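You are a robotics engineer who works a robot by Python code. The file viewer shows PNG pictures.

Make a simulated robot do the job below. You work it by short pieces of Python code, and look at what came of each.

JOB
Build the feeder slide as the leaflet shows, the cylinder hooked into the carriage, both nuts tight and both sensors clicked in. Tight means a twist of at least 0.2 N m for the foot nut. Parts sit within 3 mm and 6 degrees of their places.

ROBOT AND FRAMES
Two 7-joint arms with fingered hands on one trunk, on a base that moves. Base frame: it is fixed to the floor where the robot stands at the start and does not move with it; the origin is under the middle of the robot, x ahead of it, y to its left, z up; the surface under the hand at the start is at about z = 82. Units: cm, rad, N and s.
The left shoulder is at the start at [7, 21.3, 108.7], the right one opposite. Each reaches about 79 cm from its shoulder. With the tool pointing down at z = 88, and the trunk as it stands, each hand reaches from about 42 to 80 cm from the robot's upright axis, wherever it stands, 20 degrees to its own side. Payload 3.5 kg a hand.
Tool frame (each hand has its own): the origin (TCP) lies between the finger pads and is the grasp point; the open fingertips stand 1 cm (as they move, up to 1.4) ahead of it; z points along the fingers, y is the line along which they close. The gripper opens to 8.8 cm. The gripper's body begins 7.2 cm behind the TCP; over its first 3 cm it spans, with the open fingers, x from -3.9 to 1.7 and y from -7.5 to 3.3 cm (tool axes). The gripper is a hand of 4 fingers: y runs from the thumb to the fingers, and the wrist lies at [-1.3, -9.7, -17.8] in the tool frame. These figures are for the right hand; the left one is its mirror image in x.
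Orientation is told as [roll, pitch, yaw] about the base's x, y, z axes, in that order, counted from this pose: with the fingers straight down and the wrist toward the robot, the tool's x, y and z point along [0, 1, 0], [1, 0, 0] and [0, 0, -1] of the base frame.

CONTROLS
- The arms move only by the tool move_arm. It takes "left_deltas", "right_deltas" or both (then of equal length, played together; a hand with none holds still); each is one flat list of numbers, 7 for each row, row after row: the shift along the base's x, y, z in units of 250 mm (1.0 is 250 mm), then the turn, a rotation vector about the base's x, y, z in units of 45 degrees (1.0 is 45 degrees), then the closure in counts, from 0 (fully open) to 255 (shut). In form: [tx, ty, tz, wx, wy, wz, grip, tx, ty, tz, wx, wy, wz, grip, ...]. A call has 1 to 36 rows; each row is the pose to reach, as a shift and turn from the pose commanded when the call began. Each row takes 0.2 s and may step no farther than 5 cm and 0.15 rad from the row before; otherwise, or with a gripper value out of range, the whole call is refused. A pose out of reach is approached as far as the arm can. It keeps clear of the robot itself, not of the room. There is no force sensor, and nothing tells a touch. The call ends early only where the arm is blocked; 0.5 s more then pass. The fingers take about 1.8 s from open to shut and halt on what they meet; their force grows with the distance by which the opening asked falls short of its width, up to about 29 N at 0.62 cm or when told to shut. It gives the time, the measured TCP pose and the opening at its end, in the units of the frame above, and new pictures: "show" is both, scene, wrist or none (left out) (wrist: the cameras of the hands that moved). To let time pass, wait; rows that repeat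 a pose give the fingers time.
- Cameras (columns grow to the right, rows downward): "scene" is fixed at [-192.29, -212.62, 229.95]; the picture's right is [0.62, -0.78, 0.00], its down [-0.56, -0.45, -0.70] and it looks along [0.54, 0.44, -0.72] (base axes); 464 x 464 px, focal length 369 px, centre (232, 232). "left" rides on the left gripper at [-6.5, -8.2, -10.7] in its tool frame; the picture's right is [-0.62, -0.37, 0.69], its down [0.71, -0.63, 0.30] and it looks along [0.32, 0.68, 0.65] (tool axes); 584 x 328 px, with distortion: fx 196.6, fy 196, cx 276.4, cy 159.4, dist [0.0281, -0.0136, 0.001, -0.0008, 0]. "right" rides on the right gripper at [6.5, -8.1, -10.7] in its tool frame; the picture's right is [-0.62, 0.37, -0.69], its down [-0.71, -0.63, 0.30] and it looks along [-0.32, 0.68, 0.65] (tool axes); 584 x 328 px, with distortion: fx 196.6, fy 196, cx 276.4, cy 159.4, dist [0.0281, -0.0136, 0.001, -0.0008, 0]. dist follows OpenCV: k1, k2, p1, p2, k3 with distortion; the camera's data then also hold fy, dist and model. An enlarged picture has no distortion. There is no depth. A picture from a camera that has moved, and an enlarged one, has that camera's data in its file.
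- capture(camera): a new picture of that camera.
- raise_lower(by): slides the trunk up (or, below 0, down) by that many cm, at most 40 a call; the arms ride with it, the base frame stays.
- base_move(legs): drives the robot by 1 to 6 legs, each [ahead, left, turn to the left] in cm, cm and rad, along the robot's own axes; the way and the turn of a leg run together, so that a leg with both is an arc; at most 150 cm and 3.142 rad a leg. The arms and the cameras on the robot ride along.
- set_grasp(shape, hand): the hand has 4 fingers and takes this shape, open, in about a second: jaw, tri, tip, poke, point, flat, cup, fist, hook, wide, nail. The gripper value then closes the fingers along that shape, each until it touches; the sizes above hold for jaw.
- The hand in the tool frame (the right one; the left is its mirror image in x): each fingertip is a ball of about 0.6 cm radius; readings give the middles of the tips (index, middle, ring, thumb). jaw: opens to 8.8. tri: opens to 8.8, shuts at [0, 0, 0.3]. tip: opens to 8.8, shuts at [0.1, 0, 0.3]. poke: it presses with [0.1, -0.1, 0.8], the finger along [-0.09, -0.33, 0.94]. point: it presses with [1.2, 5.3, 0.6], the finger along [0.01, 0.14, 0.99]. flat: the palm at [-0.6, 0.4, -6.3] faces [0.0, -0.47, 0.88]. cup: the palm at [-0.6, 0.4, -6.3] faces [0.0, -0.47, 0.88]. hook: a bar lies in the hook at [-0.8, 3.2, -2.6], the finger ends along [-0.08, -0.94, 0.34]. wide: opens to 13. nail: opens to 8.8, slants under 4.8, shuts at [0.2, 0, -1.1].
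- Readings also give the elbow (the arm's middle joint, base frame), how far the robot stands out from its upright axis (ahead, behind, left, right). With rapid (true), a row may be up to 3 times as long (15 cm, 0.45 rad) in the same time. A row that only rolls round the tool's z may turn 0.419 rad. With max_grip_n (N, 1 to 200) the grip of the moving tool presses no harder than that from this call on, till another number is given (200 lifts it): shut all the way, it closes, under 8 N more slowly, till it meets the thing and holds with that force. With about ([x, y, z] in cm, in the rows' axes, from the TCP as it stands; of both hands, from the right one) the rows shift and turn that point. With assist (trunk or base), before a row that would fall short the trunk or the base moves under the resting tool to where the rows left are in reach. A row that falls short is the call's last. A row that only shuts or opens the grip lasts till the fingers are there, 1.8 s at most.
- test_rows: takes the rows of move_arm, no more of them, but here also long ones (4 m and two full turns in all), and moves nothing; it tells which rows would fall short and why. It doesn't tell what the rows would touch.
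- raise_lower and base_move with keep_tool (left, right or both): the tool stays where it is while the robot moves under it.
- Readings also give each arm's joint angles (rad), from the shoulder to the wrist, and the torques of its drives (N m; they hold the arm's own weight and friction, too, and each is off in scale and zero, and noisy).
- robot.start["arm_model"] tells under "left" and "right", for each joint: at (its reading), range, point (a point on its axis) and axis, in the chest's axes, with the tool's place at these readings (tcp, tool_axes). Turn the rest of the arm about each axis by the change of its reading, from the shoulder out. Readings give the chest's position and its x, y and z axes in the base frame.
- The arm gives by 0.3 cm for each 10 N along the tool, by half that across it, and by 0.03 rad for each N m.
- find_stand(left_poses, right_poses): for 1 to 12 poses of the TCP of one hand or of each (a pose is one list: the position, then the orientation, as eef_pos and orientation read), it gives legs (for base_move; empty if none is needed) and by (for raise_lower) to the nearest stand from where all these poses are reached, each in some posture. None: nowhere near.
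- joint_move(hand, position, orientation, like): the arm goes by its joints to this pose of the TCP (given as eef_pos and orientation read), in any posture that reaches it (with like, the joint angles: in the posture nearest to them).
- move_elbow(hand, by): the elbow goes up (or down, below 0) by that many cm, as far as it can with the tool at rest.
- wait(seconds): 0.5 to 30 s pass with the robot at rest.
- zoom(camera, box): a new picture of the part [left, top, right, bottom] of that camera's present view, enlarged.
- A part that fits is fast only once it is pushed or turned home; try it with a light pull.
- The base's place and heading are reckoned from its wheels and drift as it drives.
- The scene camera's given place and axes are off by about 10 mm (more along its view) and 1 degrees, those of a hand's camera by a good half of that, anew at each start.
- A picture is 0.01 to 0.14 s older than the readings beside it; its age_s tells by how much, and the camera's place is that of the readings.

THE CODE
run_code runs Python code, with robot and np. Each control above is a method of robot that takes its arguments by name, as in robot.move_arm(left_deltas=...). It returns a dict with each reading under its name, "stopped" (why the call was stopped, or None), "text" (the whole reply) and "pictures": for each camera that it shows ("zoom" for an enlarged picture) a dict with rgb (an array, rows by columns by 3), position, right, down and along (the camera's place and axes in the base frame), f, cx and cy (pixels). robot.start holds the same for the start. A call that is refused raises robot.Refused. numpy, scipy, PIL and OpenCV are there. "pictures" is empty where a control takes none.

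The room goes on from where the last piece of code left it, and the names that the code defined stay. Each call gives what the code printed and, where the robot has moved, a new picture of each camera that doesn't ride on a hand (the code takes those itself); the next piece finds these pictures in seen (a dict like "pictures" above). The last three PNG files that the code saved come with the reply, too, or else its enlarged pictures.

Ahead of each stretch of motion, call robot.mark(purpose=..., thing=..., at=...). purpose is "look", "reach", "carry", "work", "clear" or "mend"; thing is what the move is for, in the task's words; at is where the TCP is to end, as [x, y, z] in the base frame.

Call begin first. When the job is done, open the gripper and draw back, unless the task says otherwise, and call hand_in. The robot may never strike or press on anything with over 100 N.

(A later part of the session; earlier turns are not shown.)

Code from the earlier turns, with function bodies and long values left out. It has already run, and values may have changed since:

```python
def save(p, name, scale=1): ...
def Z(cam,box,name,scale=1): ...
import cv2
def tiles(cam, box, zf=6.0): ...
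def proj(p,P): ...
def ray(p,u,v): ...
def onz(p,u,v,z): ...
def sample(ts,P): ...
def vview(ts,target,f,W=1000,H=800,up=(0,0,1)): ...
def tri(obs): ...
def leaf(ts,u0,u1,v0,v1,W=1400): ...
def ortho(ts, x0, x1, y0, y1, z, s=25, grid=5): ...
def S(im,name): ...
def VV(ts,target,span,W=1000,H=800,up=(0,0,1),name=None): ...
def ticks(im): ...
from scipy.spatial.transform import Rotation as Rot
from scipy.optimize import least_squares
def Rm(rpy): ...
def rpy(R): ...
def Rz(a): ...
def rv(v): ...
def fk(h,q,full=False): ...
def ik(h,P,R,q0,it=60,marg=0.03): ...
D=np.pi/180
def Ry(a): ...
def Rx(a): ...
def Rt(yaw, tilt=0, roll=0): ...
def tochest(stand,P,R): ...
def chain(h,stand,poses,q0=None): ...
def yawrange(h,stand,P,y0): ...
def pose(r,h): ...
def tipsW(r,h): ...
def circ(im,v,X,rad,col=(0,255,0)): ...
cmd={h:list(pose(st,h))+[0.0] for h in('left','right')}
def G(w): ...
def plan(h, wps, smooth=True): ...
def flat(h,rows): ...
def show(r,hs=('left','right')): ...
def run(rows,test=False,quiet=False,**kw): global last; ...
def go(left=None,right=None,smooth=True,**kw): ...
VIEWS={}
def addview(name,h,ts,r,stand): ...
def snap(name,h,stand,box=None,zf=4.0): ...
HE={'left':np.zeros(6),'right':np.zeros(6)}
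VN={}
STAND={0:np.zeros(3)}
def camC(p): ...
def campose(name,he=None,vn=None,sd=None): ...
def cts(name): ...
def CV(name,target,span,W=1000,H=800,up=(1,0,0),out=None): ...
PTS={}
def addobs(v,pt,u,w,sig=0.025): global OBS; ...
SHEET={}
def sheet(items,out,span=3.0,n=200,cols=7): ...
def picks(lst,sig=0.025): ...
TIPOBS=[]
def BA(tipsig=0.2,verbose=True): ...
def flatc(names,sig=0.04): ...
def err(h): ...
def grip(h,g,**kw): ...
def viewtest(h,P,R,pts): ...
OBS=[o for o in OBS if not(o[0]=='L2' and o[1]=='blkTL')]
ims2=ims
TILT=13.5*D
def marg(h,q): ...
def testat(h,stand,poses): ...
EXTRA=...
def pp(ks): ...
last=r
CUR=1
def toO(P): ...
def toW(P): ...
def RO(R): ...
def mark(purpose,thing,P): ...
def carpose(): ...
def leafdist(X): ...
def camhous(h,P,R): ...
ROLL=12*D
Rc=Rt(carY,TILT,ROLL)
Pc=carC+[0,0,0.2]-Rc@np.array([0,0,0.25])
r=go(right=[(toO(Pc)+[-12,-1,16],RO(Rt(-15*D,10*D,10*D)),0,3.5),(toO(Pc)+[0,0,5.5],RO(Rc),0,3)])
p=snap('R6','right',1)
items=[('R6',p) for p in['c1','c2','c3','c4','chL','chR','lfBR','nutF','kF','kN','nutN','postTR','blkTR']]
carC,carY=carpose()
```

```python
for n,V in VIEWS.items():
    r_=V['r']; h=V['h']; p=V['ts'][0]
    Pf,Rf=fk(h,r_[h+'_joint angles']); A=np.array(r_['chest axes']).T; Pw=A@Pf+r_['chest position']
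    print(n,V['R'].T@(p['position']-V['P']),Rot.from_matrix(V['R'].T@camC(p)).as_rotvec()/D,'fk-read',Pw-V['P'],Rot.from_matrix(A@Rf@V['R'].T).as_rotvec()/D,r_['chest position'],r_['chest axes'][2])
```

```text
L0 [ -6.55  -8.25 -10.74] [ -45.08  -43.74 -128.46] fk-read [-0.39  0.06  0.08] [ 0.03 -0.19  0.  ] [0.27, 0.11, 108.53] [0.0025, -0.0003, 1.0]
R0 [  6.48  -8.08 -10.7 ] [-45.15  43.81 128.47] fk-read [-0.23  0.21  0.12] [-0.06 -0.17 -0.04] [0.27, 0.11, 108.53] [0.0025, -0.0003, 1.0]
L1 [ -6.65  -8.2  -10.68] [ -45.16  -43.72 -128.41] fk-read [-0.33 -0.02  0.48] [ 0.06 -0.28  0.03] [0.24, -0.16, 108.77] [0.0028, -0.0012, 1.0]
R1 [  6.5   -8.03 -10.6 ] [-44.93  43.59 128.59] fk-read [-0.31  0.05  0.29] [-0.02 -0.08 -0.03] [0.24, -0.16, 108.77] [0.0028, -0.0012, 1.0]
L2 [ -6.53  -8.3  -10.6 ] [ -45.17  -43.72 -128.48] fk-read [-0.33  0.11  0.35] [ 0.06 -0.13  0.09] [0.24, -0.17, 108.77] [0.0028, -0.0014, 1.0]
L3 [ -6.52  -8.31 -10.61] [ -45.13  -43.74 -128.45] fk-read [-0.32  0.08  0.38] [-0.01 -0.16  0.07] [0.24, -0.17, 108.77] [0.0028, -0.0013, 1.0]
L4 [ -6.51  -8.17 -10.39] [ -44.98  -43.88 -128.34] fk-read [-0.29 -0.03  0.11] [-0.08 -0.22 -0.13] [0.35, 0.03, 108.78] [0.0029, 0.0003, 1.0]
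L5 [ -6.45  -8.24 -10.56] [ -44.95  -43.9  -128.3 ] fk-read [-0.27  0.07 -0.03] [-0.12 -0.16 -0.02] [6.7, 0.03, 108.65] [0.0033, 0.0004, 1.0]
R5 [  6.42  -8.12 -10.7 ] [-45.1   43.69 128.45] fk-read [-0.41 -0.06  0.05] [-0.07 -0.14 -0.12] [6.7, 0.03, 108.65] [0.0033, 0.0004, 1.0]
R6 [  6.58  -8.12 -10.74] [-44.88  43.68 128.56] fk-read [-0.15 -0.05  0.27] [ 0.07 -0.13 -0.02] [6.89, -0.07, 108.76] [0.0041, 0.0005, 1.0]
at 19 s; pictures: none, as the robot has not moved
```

```python
MOUNT={'left':np.array([-6.53,-8.23,-10.67]),'right':np.array([6.5,-8.09,-10.69])}
MROT={h:Rot.from_matrix([V['R'].T@camC(V['ts'][0]) for V in VIEWS.values() if V['h']==h]).mean().as_matrix() for h in MOUNT}
def vprior(n):
    V=VIEWS[n]; p=V['ts'][0]; h=V['h']
    return np.r_[0.5*(V['P']+V['R']@MOUNT[h]-p['position']),0.5*Rot.from_matrix(V['R']@MROT[h]@camC(p).T).as_rotvec()]
def BA(tipsig=0.2,verbose=False,only=None):
    vs=sorted({o[0] for o in OBS}); ps=sorted({o[1] for o in OBS}); ss=[s for s in STAND if s!=0]
    vi={v:13+6*i for i,v in enumerate(vs)}; b=13+6*len(vs); si={s:b+3*i for i,s in enumerate(ss)}; b+=3*len(ss); pi={p:b+3*i for i,p in enumerate(ps)}
    x0=np.r_[HE['left'],HE['right'],0,np.ravel([VN.get(v,np.zeros(6)) for v in vs]),np.ravel([STAND[s] for s in ss]),np.ravel([PTS[p] for p in ps])]
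    ov=np.array([vs.index(o[0]) for o in OBS]); op=np.array([ps.index(o[1]) for o in OBS]); od=np.array([o[2] for o in OBS]); osg=np.array([o[3] for o in OBS])
    P0=np.array([PTS[p] for p in ps],float); vp=np.ravel([vprior(v) for v in vs]); vsig=np.tile([0.06]*3+[0.0013]*3,len(vs))
    def res(x,det=False):
        he={'left':x[:6],'right':x[6:12]}; X=x[b:].reshape(-1,3)
        cp=[campose(v,he[VIEWS[v]['h']],x[vi[v]:vi[v]+6],x[si[VIEWS[v]['stand']]:si[VIEWS[v]['stand']]+3] if VIEWS[v]['stand'] else None) for v in vs]
        O=np.array([c[0] for c in cp])[ov]; Cc=np.array([c[1] for c in cp])[ov]
        dw=np.einsum('nij,nj->ni',Cc,od); e1=np.cross(X[op]-O,dw)
        if det: return np.linalg.norm(e1,axis=1)
        e=e1/osg[:,None]; nn=np.linalg.norm(e,axis=1,keepdims=True); e=e/(1+(nn/2.5)**2)**0.25
        out=[e.ravel(),(x[13:13+6*len(vs)]-vp)/vsig]
        for h in he: out+=[he[h][:3]/0.5,he[h][3:]/0.008]
        for s in ss: out+=[x[si[s]:si[s]+3]/[2,2,0.05]]
        for h,d,T,zt in TIPOBS: out.append(np.cross(T+zt*x[12]-he[h][:3],cv2.Rodrigues(he[h][3:])[0]@d)/tipsig)
        out.append([x[12]/0.3]); out.append((X-P0).ravel()/20)
        Pd={p:X[i] for i,p in enumerate(ps)}
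        for f in EXTRA: out.append(np.atleast_1d(f(Pd)))
        return np.concatenate(out)
    s=least_squares(res,x0,x_scale='jac',max_nfev=25,ftol=1e-4); x=s.x
    sd=np.sqrt(np.diag(np.linalg.inv(s.jac.T@s.jac)))
    HE['left']=x[:6];HE['right']=x[6:12]
    for v in vs: VN[v]=x[vi[v]:vi[v]+6]
    for k in ss: STAND[k]=x[si[k]:si[k]+3]
    for p in ps: PTS[p]=x[pi[p]:pi[p]+3]
    e=res(x,True)
    print('cost',round(s.cost,1),'rms',round(float(np.sqrt((e**2).mean())),3),'tipz',round(x[12],2),'bad',[(OBS[i][0],OBS[i][1],round(float(e[i]),2)) for i in np.where(e>3*osg)[0]])
    for h,k in(('left',0),('right',6)): print(h,HE[h][:3],HE[h][3:]/D,'sd',sd[k:k+3])
    for k in ss: print('stand',k,STAND[k][:2],round(STAND[k][2]/D,2))
def tcpW(n):
    # best estimate of the true TCP pose in the world frame at view n
    o,C=campose(n); h=VIEWS[n]['h']; he=HE[h]
    Cn=C@rv(he[3:]).T; on=o-Cn@he[:3]; R=Cn@MROT[h].T
    return on-R@MOUNT[h],R
BA()
carC,carY=carpose(); print(carC,carY/D); pp(['c1','c2','c3','c4','chL','chR','h1'])
print(tcpW('R6')[0],toW(cmd['right'][0]),Rot.from_matrix(tcpW('R6')[1]@cmd['right'][1].T).as_rotvec()/D)
def step(h,n,Pw,Rw=None):
    # command that brings the true TCP to world pose (Pw,Rw), from the offset seen at view n
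    V=VIEWS[n]; P,R=tcpW(n); Pc_,Rc_=V['cmd']
    return Pc_+toO(Pw)-toO(P), (None if Rw is None else RO(Rw)@RO(R).T@Rc_)
VIEWS['R6']['cmd']=(cmd['right'][0].copy(),cmd['right'][1].copy())
_snap=snap
def snap(name,h,box=None,zf=4.0):
    p=_snap(name,h,CUR,box,zf); VIEWS[name]['cmd']=(cmd[h][0].copy(),cmd[h][1].copy()); VN[name]=vprior(name); return p
```

```text
cost 58.9 rms 0.022 tipz -0.4 bad []
left [ 0.51 -0.04  0.22] [-0.33  0.83 -0.12] sd [0.15 0.09 0.16]
right [-0.1   0.52 -0.74] [-0.17 -0.02 -0.24] sd [0.14 0.11 0.16]
stand 1 [0.36 0.02] -0.06
[ 82.59 -25.53  85.52] -22.213949735294783
c1 [ 81.13 -20.42  85.54]; c2 [ 77.98 -28.15  85.51]; c3 [ 84.05 -30.63  85.51]; c4 [ 87.21 -22.9   85.51]; chL [ 80.53 -21.87  83.95]; chR [ 78.56 -26.68  83.94]; h1 [ 52.91 -20.35  82.89]
[ 82.33 -25.57  91.31] [ 82.4 -25.6  91.2] [-0.13  0.24  0.09]
at 19 s; pictures: none, as the robot has not moved
```

```python
Rc=Rt(carY,TILT,ROLL); Pc=carC+[0,0,0.1]-Rc@np.array([0,0,0.25])
Pn,Rn=step('right','R6',Pc,Rc)
mark('reach','carriage',Pn)
r=go(right=[(Pn+[0,0,2],Rn,G(8.4),1.8),(Pn,None,G(8.0),1.0)])
print(r['right_fingertips'])
p=snap('R7','right',[0,100,390,328],5); 
v=CV('R7',carC+[0,0,0],14,1000,800,up=(0,0,1)); im=v['rgb'].copy()
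P,R=tcpW('R7')
for t in np.array(r['right_fingertips'])[[0,1,3]]: circ(im,v,P+R@t,0.6); print(Rz(carY).T@(P+R@t-carC))
for k in('c1','c2','c4','chL','chR'): circ(im,v,PTS[k],0.1,(255,0,0))
S(ticks(im),'a.png')
```

```text
t 20.5 stopped: None chest [6.9, -0.07, 108.76]
right [ 82.14 -25.59  86.  ] rpy [ 12.2  -13.58 -22.23] w 7.97 err [-0.12 -0.07  0.26] [0.02 0.09 0.12] q [ 1.87 -0.1  -0.41  0.96 -0.14 -0.02  0.68]
[[0.7, 4.13, 0.37], [-0.66, 4.69, 0.31], [-2.11, -0.65, -4.69], [-0.04, -4.66, 0.17]]
[4.05 0.61 1.23]
[ 4.65 -0.73  1.14]
[-4.5  -0.15 -0.79]
at 20 s; pictures: scene, a.png
```

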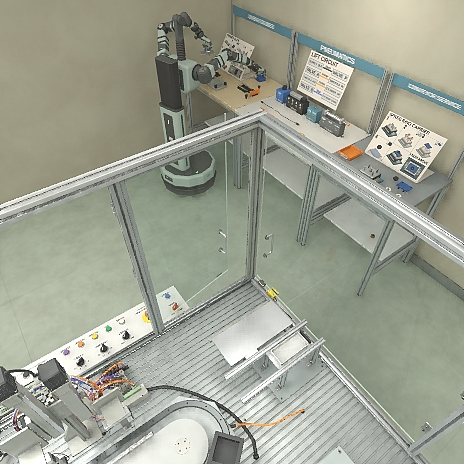

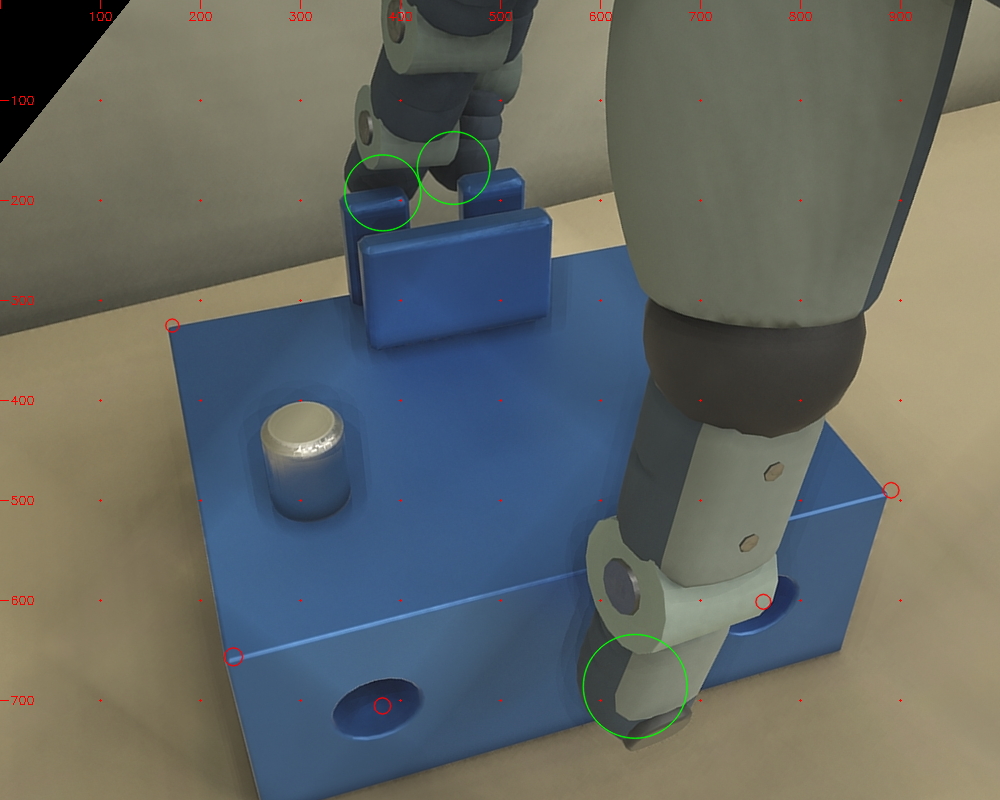

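```python
r=grip('right',255,max_grip_n=22)
P0=cmd['right'][0].copy()
mark('carry','carriage',toO([52.5,4,87.3]))
r=go(right=[(P0+[0,0,1.5],None,None,0.8),(P0+[-1,0,5.5],None,None,2.0)]); print(r['right_fingertips'])
p=snap('R8','right',[0,100,390,328],5)
P7,R7=tcpW('R7'); P8,R8=tcpW('R8')
def carried(X,A,B): return B[0]+B[1]@A[1].T@(np.array(X)-A[0])
v=CV('R8',carried(carC,(P7,R7),(P8,R8)),14,1000,800,up=(0,0,1)); im=v['rgb'].copy()
for t in np.array(r['right_fingertips'])[[0,1,3]]: circ(im,v,P8+R8@t,0.6)
for k in('c1','c2','c4','chL','chR'): circ(im,v,carried(PTS[k],(P7,R7),(P8,R8)),0.1,(255,0,0))
S(ticks(im),'a.png'); v8=v
```

```text
t 22.3 stopped: None chest [6.91, -0.08, 108.76]
right [ 82.37 -25.6   85.89] rpy [ 12.15 -13.24 -22.23] w 6.23 err [ 0.11 -0.08  0.15] [0.1  0.43 0.1 ] q [ 1.86 -0.1  -0.41  0.95 -0.15 -0.04  0.68]
[[0.75, 4.09, 0.53], [-0.69, 3.83, 0.3], [-2.11, -0.56, -5.18], [0.0, -3.47, 0.31]]
t 24.6 stopped: None chest [6.95, 0.08, 108.72]
right [ 80.98 -25.63  91.35] rpy [ 12.32 -13.46 -22.17] w 6.24 err [-0.28 -0.11  0.11] [0.17 0.15 0.2 ] q [ 2.02 -0.15 -0.46  1.09 -0.22 -0.04  0.71]
[[0.75, 4.09, 0.53], [-0.69, 3.83, 0.3], [-2.1, -0.32, -5.44], [0.0, -3.47, 0.31]]
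at 25 s; pictures: scene, a.png
```

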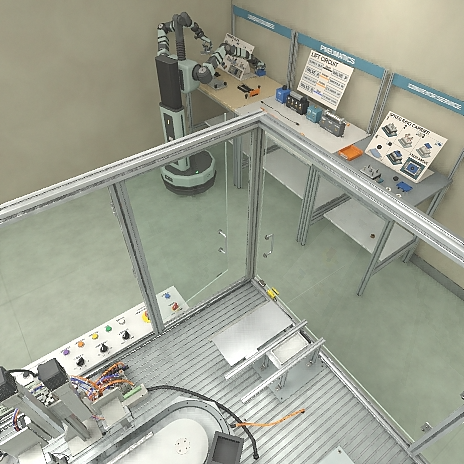

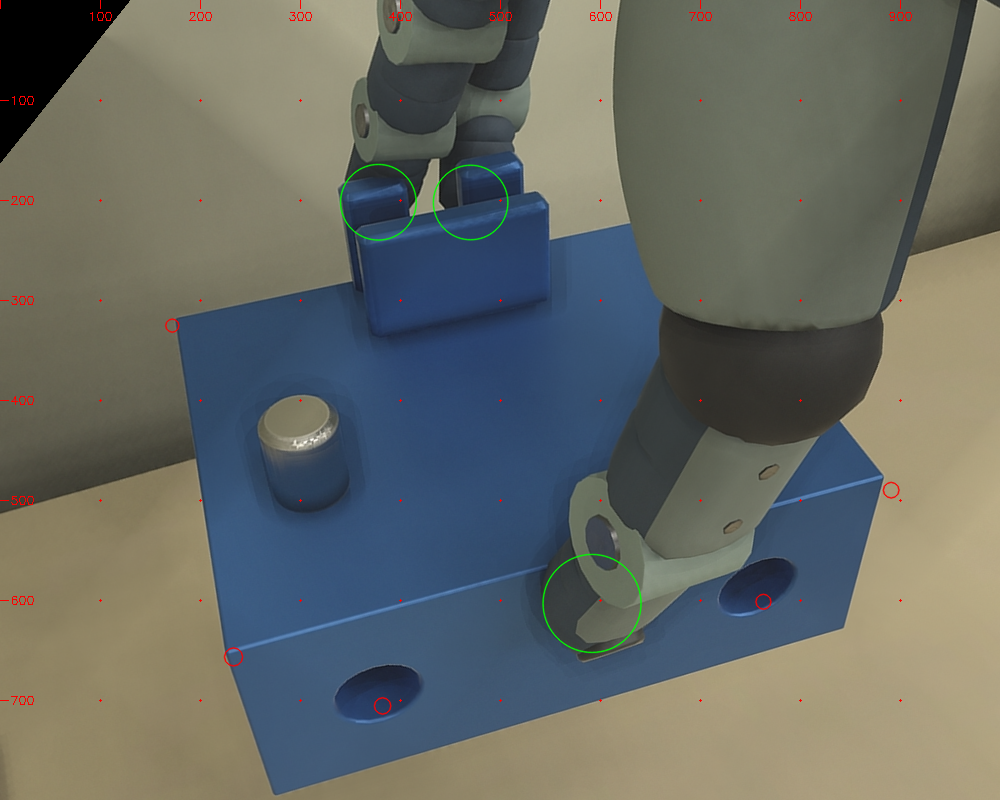

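```python
def fitpose(obs,P0,R0,sig=0.025,prior=(1.0,0.1),quiet=False,extra=None):
    # obs: (view dict,u,v,model point) ; returns the body's world pose
    rays=[(v['position'],ray(v,u,w),np.array(m,float)) for v,u,w,m in obs]
    def res(x):
        R=rv(x[3:])@R0; P=P0+x[:3]
        out=[np.cross(P+R@m-o,d)/sig for o,d,m in rays]+[x[:3]/prior[0],x[3:]/prior[1]]
        if extra: out.append(np.atleast_1d(extra(P,R)))
        return np.concatenate(out)
    s=least_squares(res,np.zeros(6)); x=s.x; sd=np.sqrt(np.diag(np.linalg.inv(s.jac.T@s.jac)))
    if not quiet: print('fit res',np.linalg.norm(s.fun[:3*len(rays)].reshape(-1,3),axis=1)*sig,'sd',sd[:3],sd[3:]/D)
    return P0+x[:3],rv(x[3:])@R0
def eul(R): return Rot.from_matrix(R).as_euler('xyz')/D
CL,CW,CH=3.28,4.18,3.16
CM=dict(c1=(-CL,CW,0),c2=(-CL,-CW,0),c3=(CL,-CW,0),c4=(CL,CW,0),b1=(-CL,CW,-CH),b2=(-CL,-CW,-CH),b4=(CL,CW,-CH),b3=(CL,-CW,-CH),chL=(-CL,2.605,-1.58),chR=(-CL,-2.605,-1.58),pinB=(-0.97,2.81,1.17),pinS=(-0.97,-2.81,1.17))
Pk,Rk=fitpose([(v8,227,651,CM['c1']),(v8,882,476,CM['c2']),(v8,176,319,CM['c4']),(v8,275,795,CM['b1']),(v8,844,628,CM['b2']),(v8,379,693,CM['chL']),(v8,757,587,CM['chR']),(v8,297,416,CM['pinB'])],carried(carC,(P7,R7),(P8,R8)),Rz(carY))
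print(Pk,eul(Rk))
inP,inR=R8.T@(Pk-P8),R8.T@Rk
def workframe():
    f=lambda *k:np.mean([PTS[i] for i in k],0)
    d=f('scrA','scrB')-f('scrC','scrD'); d2=f('rbFR','rbNR')-f('blkTR','blkNR')
    ph=np.arctan2(-d[0],d[1]); o=f('blkTR','blkNR').copy()
    Rw=Rz(ph); cx=np.mean([(Rw.T@(PTS[k]-o))[0] for k in('scrA','scrB','scrC','scrD','blkTL','blkTR','blkNL','blkNR','rbFR','rbNR')])
    o=o+Rw@[cx,0,0]; o[2]=f('blkTL','blkTR','blkNL','blkNR','rbFR','rbNR')[2]
    return o,ph
WO,WP=workframe(); print(WO,WP/D)
def W(x,y,z): return WO+Rz(WP)@np.array([x,y,z],float)
def Wi(P): return Rz(WP).T@(np.array(P,float)-WO)
print('; '.join('%s %s'%(k,Wi(PTS[k])) for k in['scrA','scrB','scrC','scrD','blkTL','blkTR','blkNL','blkNR','rbFR','rbNR','stF','stN','hoF','postTL','postTR']))
def tcpfor(Pb,Rb,inP,inR): R=Rb@inR.T; return Pb-R@inP,R
Pt,Rtt=tcpfor(W(0,10.8,0),Rz(WP+np.pi/2),inP,inR); print(Pt,rpy(Rtt)/D)
HS=np.array([[-0.9,2,-7.5,2.2],[-1,-0.5,-9.5,3.2],[-1,-4,-12,4.2],[-1.3,-6.5,-13.5,4],[-1.3,-9.7,-17.8,4.5],[6.9,-8.9,-11.5,2],[0,4,-3.5,1.8]])
CYP=np.array([[x,y,z] for x in(-5.8,0,5.8) for y in(-1.6,1.6) for z in(-1.4,2)]+[[x,y,2.2] for x in(-3,3) for y in(-5.9,0,5.9)]+[[-9.9,0,0.5],[-8,0,0.5],[-6.9,-9,-11.5]])
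def clr(Pr,Rr,Pl,Rl):
    a=Pr+HS[:,:3]@Rr.T; b=Pl+CYP@Rl.T
    return round(float((np.linalg.norm(a[:,None]-b[None],axis=2)-HS[:,3:]).min()),1)
print([clr(toO(Pt)+[0,0,dz],Rtt,*cmd['left'][:2]) for dz in(0,3,5,8)])
```

```text
fit res [0.01 0.02 0.   0.   0.01 0.01 0.01 0.01] sd [0.02 0.02 0.03] [0.35 0.28 0.23]
[ 81.73 -25.62  90.9 ] [ -2.63  -0.98 -23.35]
[48.29 -6.03 87.11] -15.927503747180161
scrA [ 5.21 28.8  -2.83]; scrB [-5.21 28.8  -2.82]; scrC [ 5.21  6.99 -2.84]; scrD [-5.21  6.98 -2.83]; blkTL [4.48 1.53 0.01]; blkTR [4.48 0.01 0.01]; blkNL [-4.49  1.55  0.01]; blkNR [-4.48 -0.01 -0.02]; rbFR [ 4.47 14.39  0.  ]; rbNR [-4.45 14.35 -0.01]; stF [ 4.77 22.75  1.25]; stN [-4.83 22.74  1.25]; hoF [ 2.61 -0.03 -1.55]; postTL [ 5.78 -1.19 -0.6 ]; postTR [ 5.8  -2.98 -0.62]
[51.35  4.09 87.57] [ 14.92 -12.56  74.64]
[7.3, 4.7, 3.2, 1.5]
at 25 s; pictures: none, as the robot has not moved
```

```python
def slerp(R0,R1,t): return rv(Rot.from_matrix(R1@R0.T).as_rotvec()*t)@R0
R0_=cmd['right'][1]; Pn,Rn=step('right','R8',Pt,Rtt)
wps=[(toO([70,-23,93]),slerp(R0_,Rn,0.3),None,3.2),(toO([58,-8,92.6]),slerp(R0_,Rn,0.75),None,3.2),(Pn+[0,0,4.5],Rn,None,2.8),(Pn+[0,0,3.6],Rn,None,1.0)]
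rows=plan('right',wps)
print(min(leafdist(camhous('right',p,R)) for p,R,g in rows),min(leafdist(toW(p)+R@(inP+inR@np.array(CM[k]))) for p,R,g in rows for k in CM),min(clr(p,R,*cmd['left'][:2]) for p,R,g in rows))
t=go(right=wps,test=True)
if 'every row' in t['text']:
    r=go(right=wps); print(r['right_fingertips'],r['left_fingertips'])
    p=snap('R9','right'); save(p,'a.png',2)
    p=snap('L9','left',[280,0,584,328],6); save(p,'b.png',2)
```

```text
10.48963814104147 2.797966125266479 4.0
18 rows; every row is in reach
right fingertips at the last pose, as now bent (base frame): [[51.4, 8.2, 91.8], [52.7, 7.6, 91.6], [54.1, 1.9, 95.8], [50.1, 0.8, 90.1]]
t 29.2 stopped: None chest [6.75, 0.1, 108.82]
right [51.1   4.   91.25] rpy [ 15.07 -12.89  74.48] w 6.24 err [-0.03 -0.19  0.2 ] [0.2  0.08 0.05] q [ 2.31 -0.19 -0.03  1.72 -1.07 -0.19 -0.66]
[[0.75, 4.09, 0.53], [-0.69, 3.83, 0.3], [-2.1, -0.32, -5.44], [0.14, -3.51, 0.37]] [[0.02, 1.82, 0.3], [0.98, 1.68, 0.3], [2.55, 1.59, -0.04], [0.16, -2.1, 0.24]]
at 29 s; pictures: scene, a.png, b.png
```

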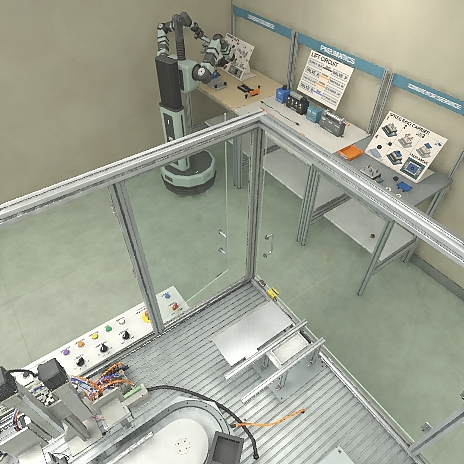

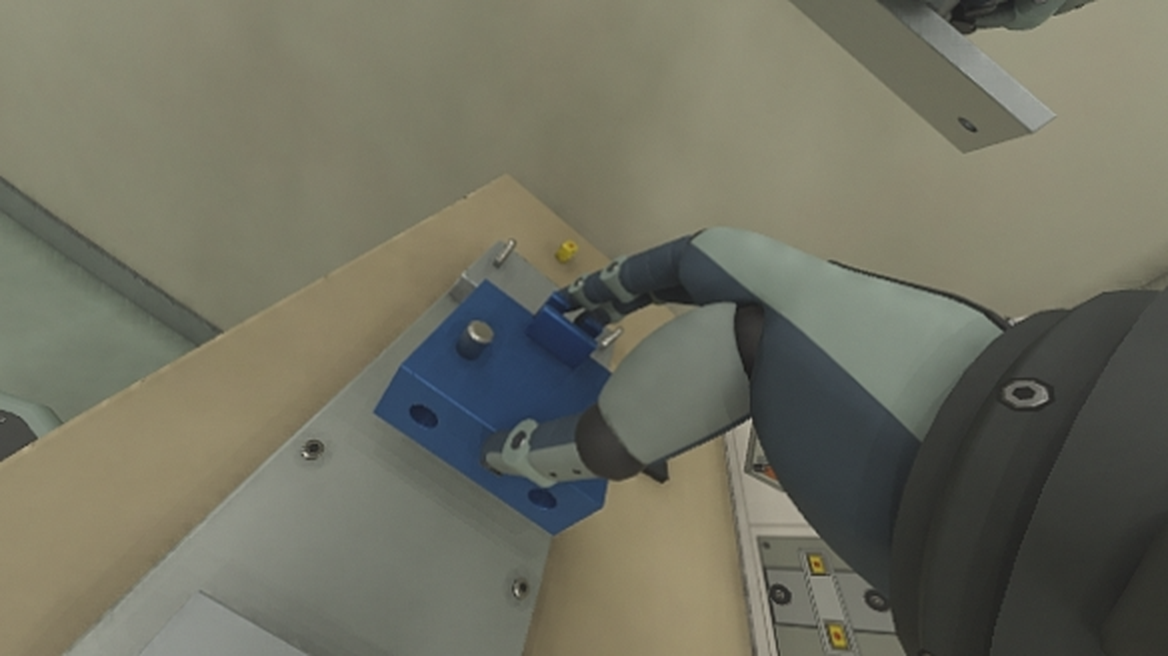

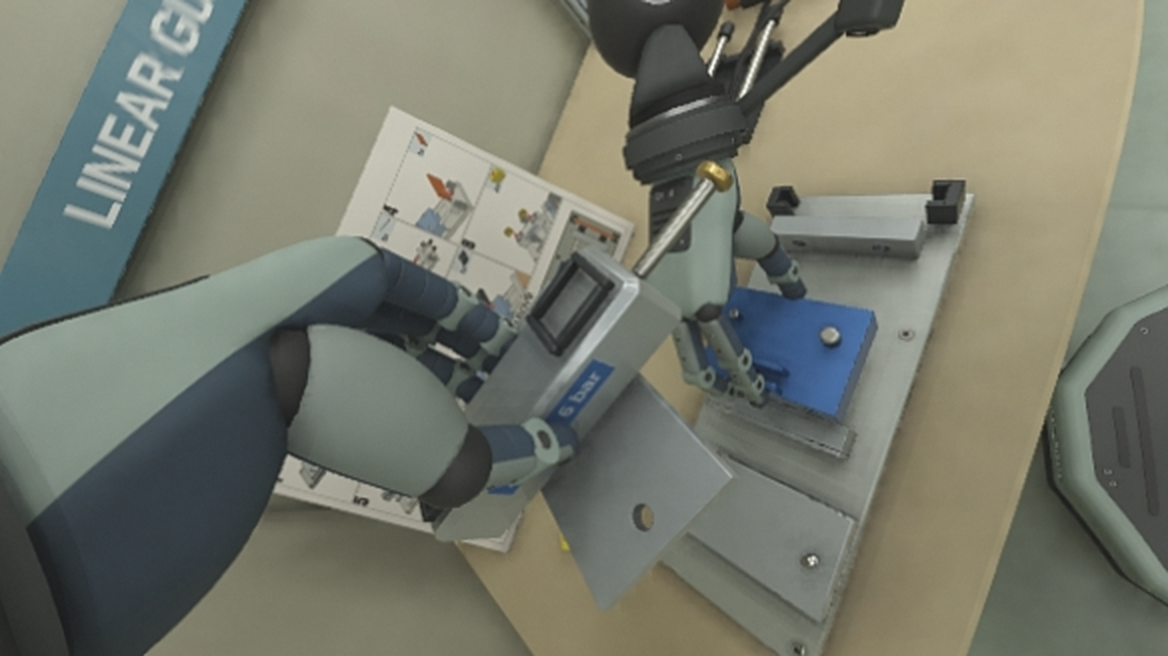

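```python
P9,R9=tcpW('R9'); Pk,Rk=P9+R9@inP,R9@inR
for k in CM: PTS['k_'+k]=Pk+Rk@np.array(CM[k])
PTS['led2']=np.array([57.0,29.2,84.2])
items=[('R9',p) for p in['scrC','scrD','blkNL','stN','stF','led2','k_c1','k_c2','k_c4','k_b1','k_b2','k_chL','k_chR','k_pinB']]+[('L9',p) for p in['scrB','scrD','rbNR','stN','blkNL','blkNR','blkTL','blkTR','k_c1','k_c4','k_b4','k_pinB','k_pinS','k_b1']]
sheet(items,'a.png',span=4.0)
```

```text
at 29 s; pictures: a.png
```

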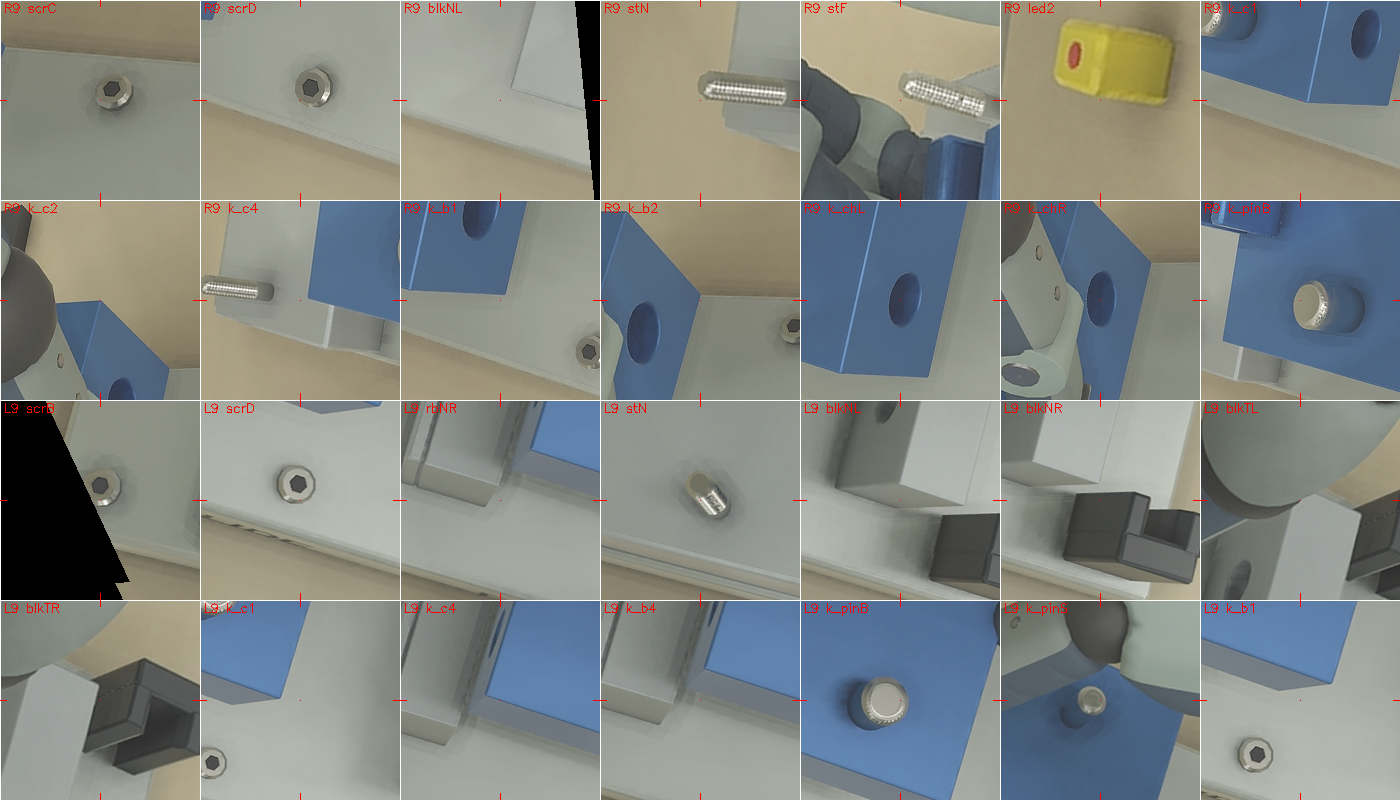

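```python
KOBS=[]
def picks(lst,sig=0.025):
    n=SHEET['n']
    for x,y in lst:
        v,pt=SHEET[(int(y//n),int(x//n))]
        if pt[:2]=='k_': KOBS.append((v['name'],pt[2:],v['C'].T@ray(v,x%n,y%n),sig))
        else: addobs(v,pt,x%n,y%n,sig)
def fitbody(model,views,P0,R0,prior=(1.0,0.1),extra=None):
    rays=[]
    for n,pt,d,sg in KOBS:
        if n in views and pt in model:
            o,C=campose(n); rays.append((o,C@d,np.array(model[pt],float),sg))
    def res(x):
        R=rv(x[3:])@R0; P=P0+x[:3]
        out=[np.cross(P+R@m-o,d)/sg for o,d,m,sg in rays]+[x[:3]/prior[0],x[3:]/prior[1]]
        if extra: out.append(np.atleast_1d(extra(P,R)))
        return np.concatenate(out)
    s=least_squares(res,np.zeros(6)); x=s.x; sd=np.sqrt(np.diag(np.linalg.inv(s.jac.T@s.jac)))
    print('fit res',np.linalg.norm(s.fun[:3*len(rays)].reshape(-1,3),axis=1)*[r_[3] for r_ in rays],'sd',sd[:3],sd[3:]/D)
    return P0+x[:3],rv(x[3:])@R0
picks([(112,89),(310,88),(514,91),(1308,101),(101,301),(309,298),(506,294),(700,295),(905,299),(1101,299),(1307,303),
(100,485),(298,484),(499,482),(700,484),(902,485),(1099,484),(98,682),(281,698),(486,693),(886,698),(1092,699),(1281,689)])
picks([(703,85),(904,84)],sig=0.05)
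BA()
WO,WP=workframe(); print(WO,WP/D)
for vs in(['R9'],['L9'],['R9','L9']):
    Pk,Rk=fitbody(CM,vs,Pk,Rk); print(vs,Wi(Pk),eul(Rz(WP+np.pi/2).T@Rk))
print('; '.join('%s %s'%(k,Wi(PTS[k])) for k in['scrA','scrB','scrC','scrD','rbFR','rbNR','stF','stN','hoF']))
print(tcpW('R9')[0],toW(cmd['right'][0]))
```

```text
cost 73.2 rms 0.023 tipz -0.29 bad []
left [ 0.59 -0.04  0.4 ] [-0.33  0.85 -0.11] sd [0.14 0.08 0.11]
right [-0.18  0.51 -0.5 ] [-0.17 -0.03 -0.23] sd [0.13 0.1  0.11]
stand 1 [0.24 0.01] -0.04
[48.38 -6.05 86.94] -15.929828489490262
fit res [0.01 0.01 0.   0.01 0.01 0.   0.01 0.02] sd [0.01 0.02 0.03] [0.29 0.34 0.23]
['R9'] [-0.12 10.89  3.54] [-2.15 -1.04 -0.62]
fit res [0.02 0.01 0.03 0.01 0.01] sd [0.02 0.03 0.1 ] [0.45 0.4  0.22]
['L9'] [-0.11 10.78  3.54] [-2.25 -1.43 -1.01]
fit res [0.02 0.03 0.04 0.02 0.03 0.02 0.03 0.02 0.03 0.02 0.03 0.05 0.01] sd [0.01 0.01 0.02] [0.23 0.19 0.14]
['R9', 'L9'] [-0.13 10.82  3.62] [-2.31 -1.43 -0.75]
scrA [ 5.2  28.77 -2.81]; scrB [-5.21 28.77 -2.8 ]; scrC [ 5.2   6.99 -2.83]; scrD [-5.21  6.98 -2.81]; rbFR [ 4.47 14.38  0.  ]; rbNR [-4.44 14.35 -0.01]; stF [ 4.75 22.71  1.32]; stN [-4.83 22.71  1.31]; hoF [ 2.61 -0.04 -1.54]
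[51.31  3.97 91.24] [51.37  4.17 91.05]
at 29 s; pictures: none, as the robot has not moved
```

```python
def bodystep(h,Pk,Rk,Pg,Rg):
    # rigid move of the commanded pose that takes the held body from (Pk,Rk) to (Pg,Rg); world frame
    Pc_,Rc_=toW(cmd[h][0]),Rz(STAND[CUR][2])@cmd[h][1]; A=Rg@Rk.T
    return toO(Pg+A@(Pc_-Pk)),RO(A@Rc_)
Pk=Pk+[0,0,-0.04]
Pn,Rn=bodystep('right',Pk,Rk,W(0,10.75,0.2),Rz(WP+np.pi/2))
mark('carry','carriage',Pn)
r=go(right=[(Pn+[0,0,2.6],Rn,None,1.0),(Pn,None,None,0.8)]); print(r['right_fingertips'])
p=snap('R10','right',[0,100,390,328],5)
p=snap('L10','left',[320,80,584,328],6)
Pk,Rk=W(0,10.75,0.2),Rz(WP+np.pi/2)
for k in CM: PTS['k_'+k]=Pk+Rk@np.array(CM[k])
items=[('R10',p) for p in['scrC','scrD','rbNR','stN','k_c1','k_c2','k_c4','k_b1','k_b2','k_chL','k_pinB']]+[('L10',p) for p in['scrD','rbNR','stN','blkNL','blkNR','k_c1','k_c4','k_pinB','k_pinS','k_b1']]
sheet(items,'a.png',span=3.0)
```

```text
t 30.7 stopped: None chest [6.76, 0.1, 108.82]
right [51.27  3.87 87.81] rpy [ 17.42 -11.06  74.6 ] w 6.23 err [ 0.01 -0.23  0.14] [-0.23  0.17 -0.13] q [ 2.2  -0.19 -0.03  1.65 -1.05 -0.21 -0.65]
[[0.75, 4.09, 0.53], [-0.69, 3.83, 0.3], [-2.1, -0.32, -5.44], [0.14, -3.51, 0.37]]
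at 31 s; pictures: scene, a.png
```

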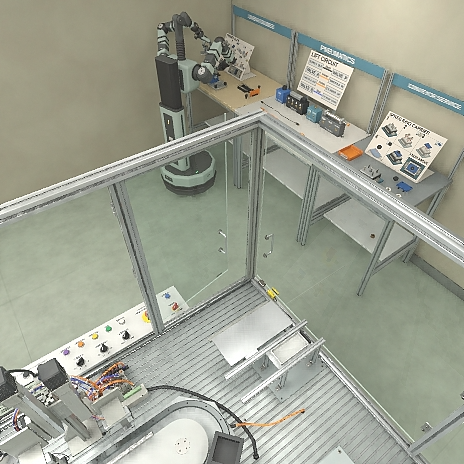

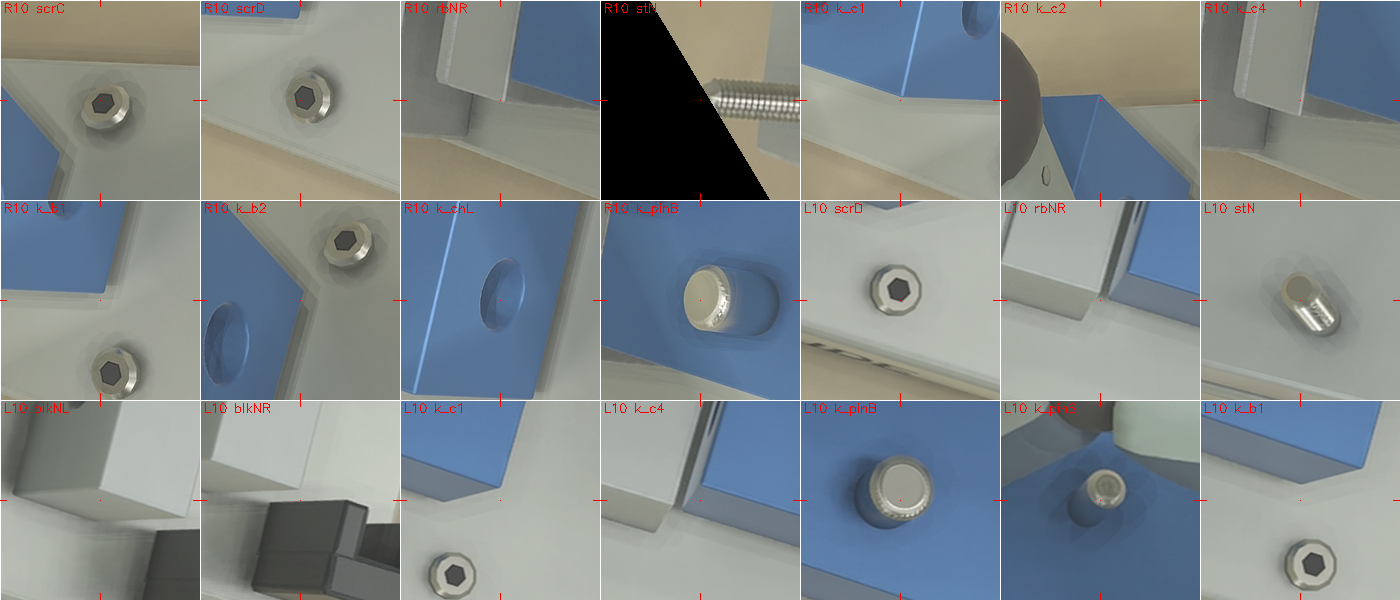

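```python
def localize(n,quiet=False):
    ob=[o for o in OBS if o[0]==n]; vp=vprior(n)
    def res(x):
        o,C=campose(n,vn=x)
        return np.concatenate([np.cross(np.array(PTS[p])-o,C@d)/sg for _,p,d,sg in ob]+[(x-vp)/([0.1]*3+[0.002]*3)])
    s=least_squares(res,vp,x_scale=[1]*3+[0.02]*3); VN[n]=s.x
    if not quiet: print(n,'res',np.linalg.norm(s.fun[:3*len(ob)].reshape(-1,3),axis=1)*[o[3] for o in ob],(s.x-vp)[:3])
picks([(103,103),(305,98),(505,100),(902,97),(1100,95),(1307,95),(104,292),(303,291),(502,294),(702,297),(898,289),(1099,292),(1298,287),(99,487),(299,488),(500,487),(700,486),(903,485),(1107,486),(1296,484)])
localize('R10');localize('L10')
for vs in(['R10'],['L10'],['R10','L10']):
    Pk,Rk=fitbody(CM,vs,Pk,Rk); print(vs,Wi(Pk),eul(Rz(WP+np.pi/2).T@Rk))
```

```text
R10 res [0.01 0.02 0.01] [-0.01  0.02  0.09]
L10 res [0.01 0.05 0.03 0.02 0.01] [-0.15 -0.01 -0.02]
fit res [0.01 0.01 0.01 0.01 0.01 0.02 0.01] sd [0.01 0.02 0.03] [0.3  0.35 0.23]
['R10'] [ 0.06 10.77  0.26] [-1.07  0.51 -0.4 ]
fit res [0.01 0.03 0.03 0.02 0.  ] sd [0.02 0.03 0.1 ] [0.45 0.4  0.22]
['L10'] [ 0.02 10.74  0.4 ] [-0.47 -1.29 -0.2 ]
fit res [0.03 0.02 0.05 0.02 0.01 0.03 0.02 0.01 0.04 0.05 0.03 0.06] sd [0.01 0.01 0.02] [0.23 0.2  0.14]
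['R10', 'L10'] [ 0.05 10.73  0.32] [-1.12 -0.14 -0.41]
at 31 s; pictures: none, as the robot has not moved
```

```python
PTS_rod={}
a=CV('R0',[58,-25.5,84],21,1300,620,up=(1,-0.28,0))
# re-triangulate the rod ends with the present calibration
def reray(v,u,w): return v['C'].T@ray(v,u,w)
a,b=ims2
for k,(p,q) in {'farTip':((160,116),(190,799)),'farSh':((1100,73),(1078,739)),'nearTip':((135,397),(128,1022)),'nearSh':((1119,360),(1133,960)),'lugN':((937,412),(951,1009)),'lugF':((926,122),(918,779))}.items():
    addobs(a,k,*p,sig=0.05); addobs(b,k,q[0],q[1]-620,sig=0.05)
EXTRA+=[flatc(['farTip','farSh','nearTip','nearSh'],0.02)]
BA(); WO,WP=workframe(); pp(['farTip','farSh','nearTip','nearSh','lugN','lugF'])
def trows(h,poses):
    t=robot.test_rows(**{h+'_deltas':flat(h,[(toO(P),RO(R),0) for P,R in poses])})['text']; print(t.split('\n')[0])
pre=[(W(0,5,8),Rt(50*D,5*D)),([56,-28,92],Rt(WP)),([56,-28,84.4],Rt(WP)),([56,-28,90],Rt(WP))]
for X,tl in((2.61,28),(2.61,20),(-2.61,-28)):
    trows('right',pre+[(W(X,-13,-1.3),Rt(WP,tl*D)),(W(X,-7,-1.3),Rt(WP,tl*D)),(W(X,-1.7,-1.3),Rt(WP,tl*D))])
```

```text
cost 80.5 rms 0.023 tipz -0.27 bad []
left [ 0.62 -0.03  0.41] [-0.3   0.87 -0.11] sd [0.14 0.08 0.1 ]
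right [-0.18  0.51 -0.49] [-0.2  -0.03 -0.24] sd [0.12 0.1  0.1 ]
stand 1 [ 0.21 -0.  ] -0.04
farTip [ 64.17 -18.55  84.04]; farSh [ 59.78 -33.81  84.04]; nearTip [ 59.17 -17.1   84.04]; nearSh [ 54.81 -32.39  84.04]; lugN [ 54.84 -29.41  84.08]; lugF [ 59.82 -30.84  84.07]
right hand would fall short: row 5, 6, 7 (row 5: the arm would meet the robot's body; short by 5.7 cm and 0.227 rad; the last pose is in reach with the trunk moved by 5.0 cm; with assist the robot looks for a place from which the rows are in reach)
right hand would fall short: row 5, 6, 7 (row 5: joint 4 at its end (1 is at the shoulder); short by 4.1 cm and 0.105 rad; another posture of the arm reaches the last pose; with assist the robot looks for a place from which the rows are in reach)
every row is in reach
at 31 s; pictures: scene
```

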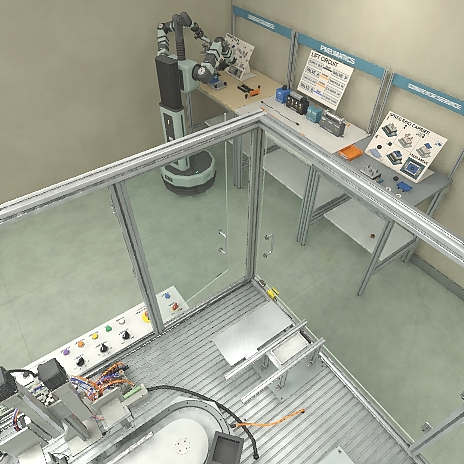

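```python
for back in(6,9,12):
  sh=np.array([back,0,0.])
  for X,tl in((2.61,28),(-2.61,-28)):
    print(back,X,end=' ')
    trows('right',[(np.array(P)+sh,R) for P,R in pre+[(W(X,-13,-1.3),Rt(WP,tl*D)),(W(X,-7,-1.3),Rt(WP,tl*D)),(W(X,-1.7,-1.3),Rt(WP,tl*D))]])
for X,tl in((2.61,0),(-2.61,0),(2.61,10)):
    trows('right',pre+[(W(X,-13,-1.3),Rt(WP,tl*D)),(W(X,-7,-1.3),Rt(WP,tl*D)),(W(X,-2.5,-1.3),Rt(WP,tl*D))])
```

```text
6 2.61 every row is in reach
6 -2.61 every row is in reach
9 2.61 every row is in reach
9 -2.61 every row is in reach
12 2.61 every row is in reach
12 -2.61 every row is in reach
every row is in reach
right hand would fall short: row 5, 6 (row 5: joint 4 at its end (1 is at the shoulder); short by 5.6 cm and 0.0 rad; another posture of the arm reaches the last pose; with assist the robot looks for a place from which the rows are in reach)
right hand would fall short: row 5 (row 5: joint 4 at its end (1 is at the shoulder); short by 1.9 cm and 0.035 rad; another posture of the arm reaches the last pose; with assist the robot looks for a place from which the rows are in reach)
at 31 s; pictures: scene
```

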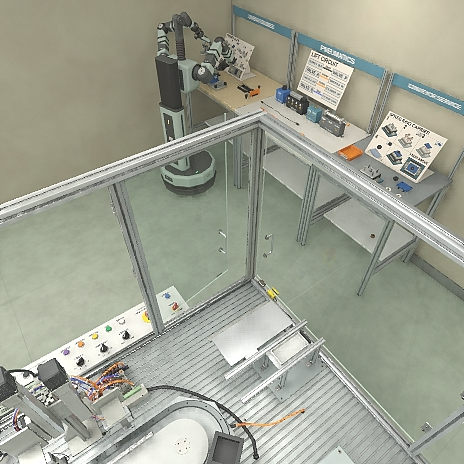

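```python
for vs in(['R10'],['L10']): localize(vs[0],True)
A_=fitbody(CM,['R10'],Pk,Rk); B_=fitbody(CM,['R10','L10'],Pk,Rk)
print(Wi(A_[0]),Wi(B_[0]))
Pk=(A_[0]+B_[0])/2; Rk=Rz(WP+np.pi/2)@Rot.from_euler('xyz',[-0.9*D,0,-0.35*D]).as_matrix()
Pn,Rn=bodystep('right',Pk,Rk,W(0,10.77,-0.04),Rz(WP+np.pi/2))
mark('carry','carriage',Pn)
r=go(right=[(Pn,Rn,None,0.2)],smooth=False)
mark('clear','carriage',Pn+[0,-3,6])
r=grip('right',G(7.7))
r=go(right=[(Pn+[0,-0.2,3],None,None,1.5),(Pn+[1,-6,7],Rt(62*D,8*D,8*D),G(6),3),(toO([60,-25,95])+[8,0,0]*np.array(0.0),Rt(WP),G(3.5),3.2)])
```

```text
fit res [0.01 0.01 0.01 0.01 0.01 0.02 0.01] sd [0.01 0.02 0.03] [0.29 0.35 0.23]
fit res [0.02 0.02 0.05 0.02 0.01 0.03 0.02 0.01 0.03 0.05 0.03 0.06] sd [0.01 0.01 0.02] [0.23 0.2  0.13]
[ 0.05 10.77  0.27] [ 0.05 10.73  0.31]
t 31.5 stopped: None chest [6.72, 0.08, 108.83]
right [51.29  3.94 87.52] rpy [ 18.39 -11.52  74.94] w 6.23 err [ 0.06 -0.19  0.18] [0.22 0.11 0.05] q [ 2.18 -0.18 -0.03  1.62 -1.06 -0.23 -0.65]
t 33.0 stopped: None chest [6.71, 0.09, 108.82]
right [51.31  4.07 87.59] rpy [ 18.51 -11.4   74.89] w 8.07 err [ 0.08 -0.06  0.25] [0.13 0.25 0.02] q [ 2.18 -0.18 -0.02  1.62 -1.06 -0.22 -0.65]
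[[0.72, 4.58, 0.36], [-0.69, 4.49, 0.42], [-2.1, -0.52, -4.61], [0.04, -4.59, 0.35]]
t 37.6 stopped: None chest [6.81, -0.06, 108.8]
right [ 59.61 -25.15  95.05] rpy [  0.11   0.06 -15.87] w 3.56 err [-0.2  -0.19  0.05] [0.13 0.02 0.07] q [ 2.65 -0.22 -0.27  2.   -0.17 -0.04  0.3 ]
at 38 s; pictures: scene
```

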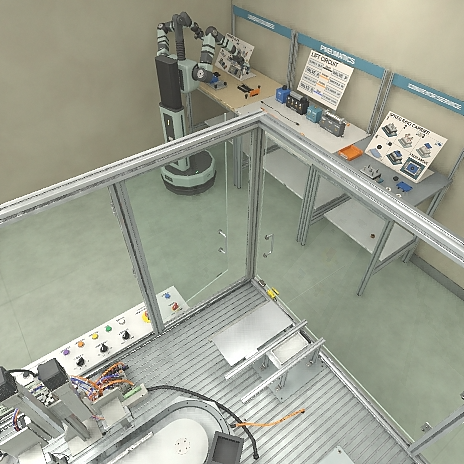

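```python
e0={h:(pose(last,h)[0]-cmd[h][0]) for h in cmd}; print(e0)
mark('reach','rod',toO([56,-28.2,84.3]))
r=robot.base_move(legs=[[-8,0,0]],keep_tool='both'); last=r; print(r['stopped'],r['robot x, y, heading'],r['left_fingertips'],r['left_gripper_width'])
show(r)
for h in cmd: cmd[h][0]=pose(r,h)[0]-np.array([-0.1,-0.07,0.12])
STAND[2]=STAND[1].copy(); CUR=2
p=snap('R12','right',[0,0,400,328],5); save(p,'a.png',2)
p=snap('L12','left',[280,0,584,328],6); save(p,'b.png',2)
Pk,Rk=W(0,10.77,0),Rz(WP+np.pi/2)
for k in CM: PTS['k_'+k]=Pk+Rk@np.array(CM[k])
items=[('R12',p) for p in['c1','kF','kN','nutF','nutN','lfBR','lfTR','farTip','nearTip','farSh','nearSh','lugN']]+[('L12',p) for p in['scrB','scrC','scrD','rbNR','rbFR','stN','blkNL','blkNR','blkTL','blkTR','nutF','k_c1','k_c2','k_c3','k_c4','k_pinB','k_pinS']]
sheet(items[1:],'c.png',span=4.0)
```

```text
{'left': array([-0.07, -0.01,  0.2 ]), 'right': array([-0.2 , -0.19,  0.05])}
None [-1.76, -0.16, 0.004] [[0.02, 1.82, 0.3], [1.07, 1.62, 0.24], [2.55, 1.59, -0.04], [0.31, -2.11, 0.19]] 2.04
t 40.0 stopped: None chest [-1.29, 0.03, 108.73]
left [ 53.77  11.   108.11] rpy [ -0.11   0.06 -44.81] w 2.04 err [-0.02  0.01  0.15] [-0.04  0.12  0.25] q [ 2.26  0.56  1.31  1.46  1.06 -0.45 -1.24]
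right [ 59.76 -25.12  95.1 ] rpy [  0.     0.17 -15.76] w 3.56 err [-0.05 -0.16  0.1 ] [0.05 0.17 0.18] q [ 2.45 -0.17 -0.27  1.63 -0.14 -0.22  0.34]
at 40 s; pictures: scene, a.png, b.png, c.png
```

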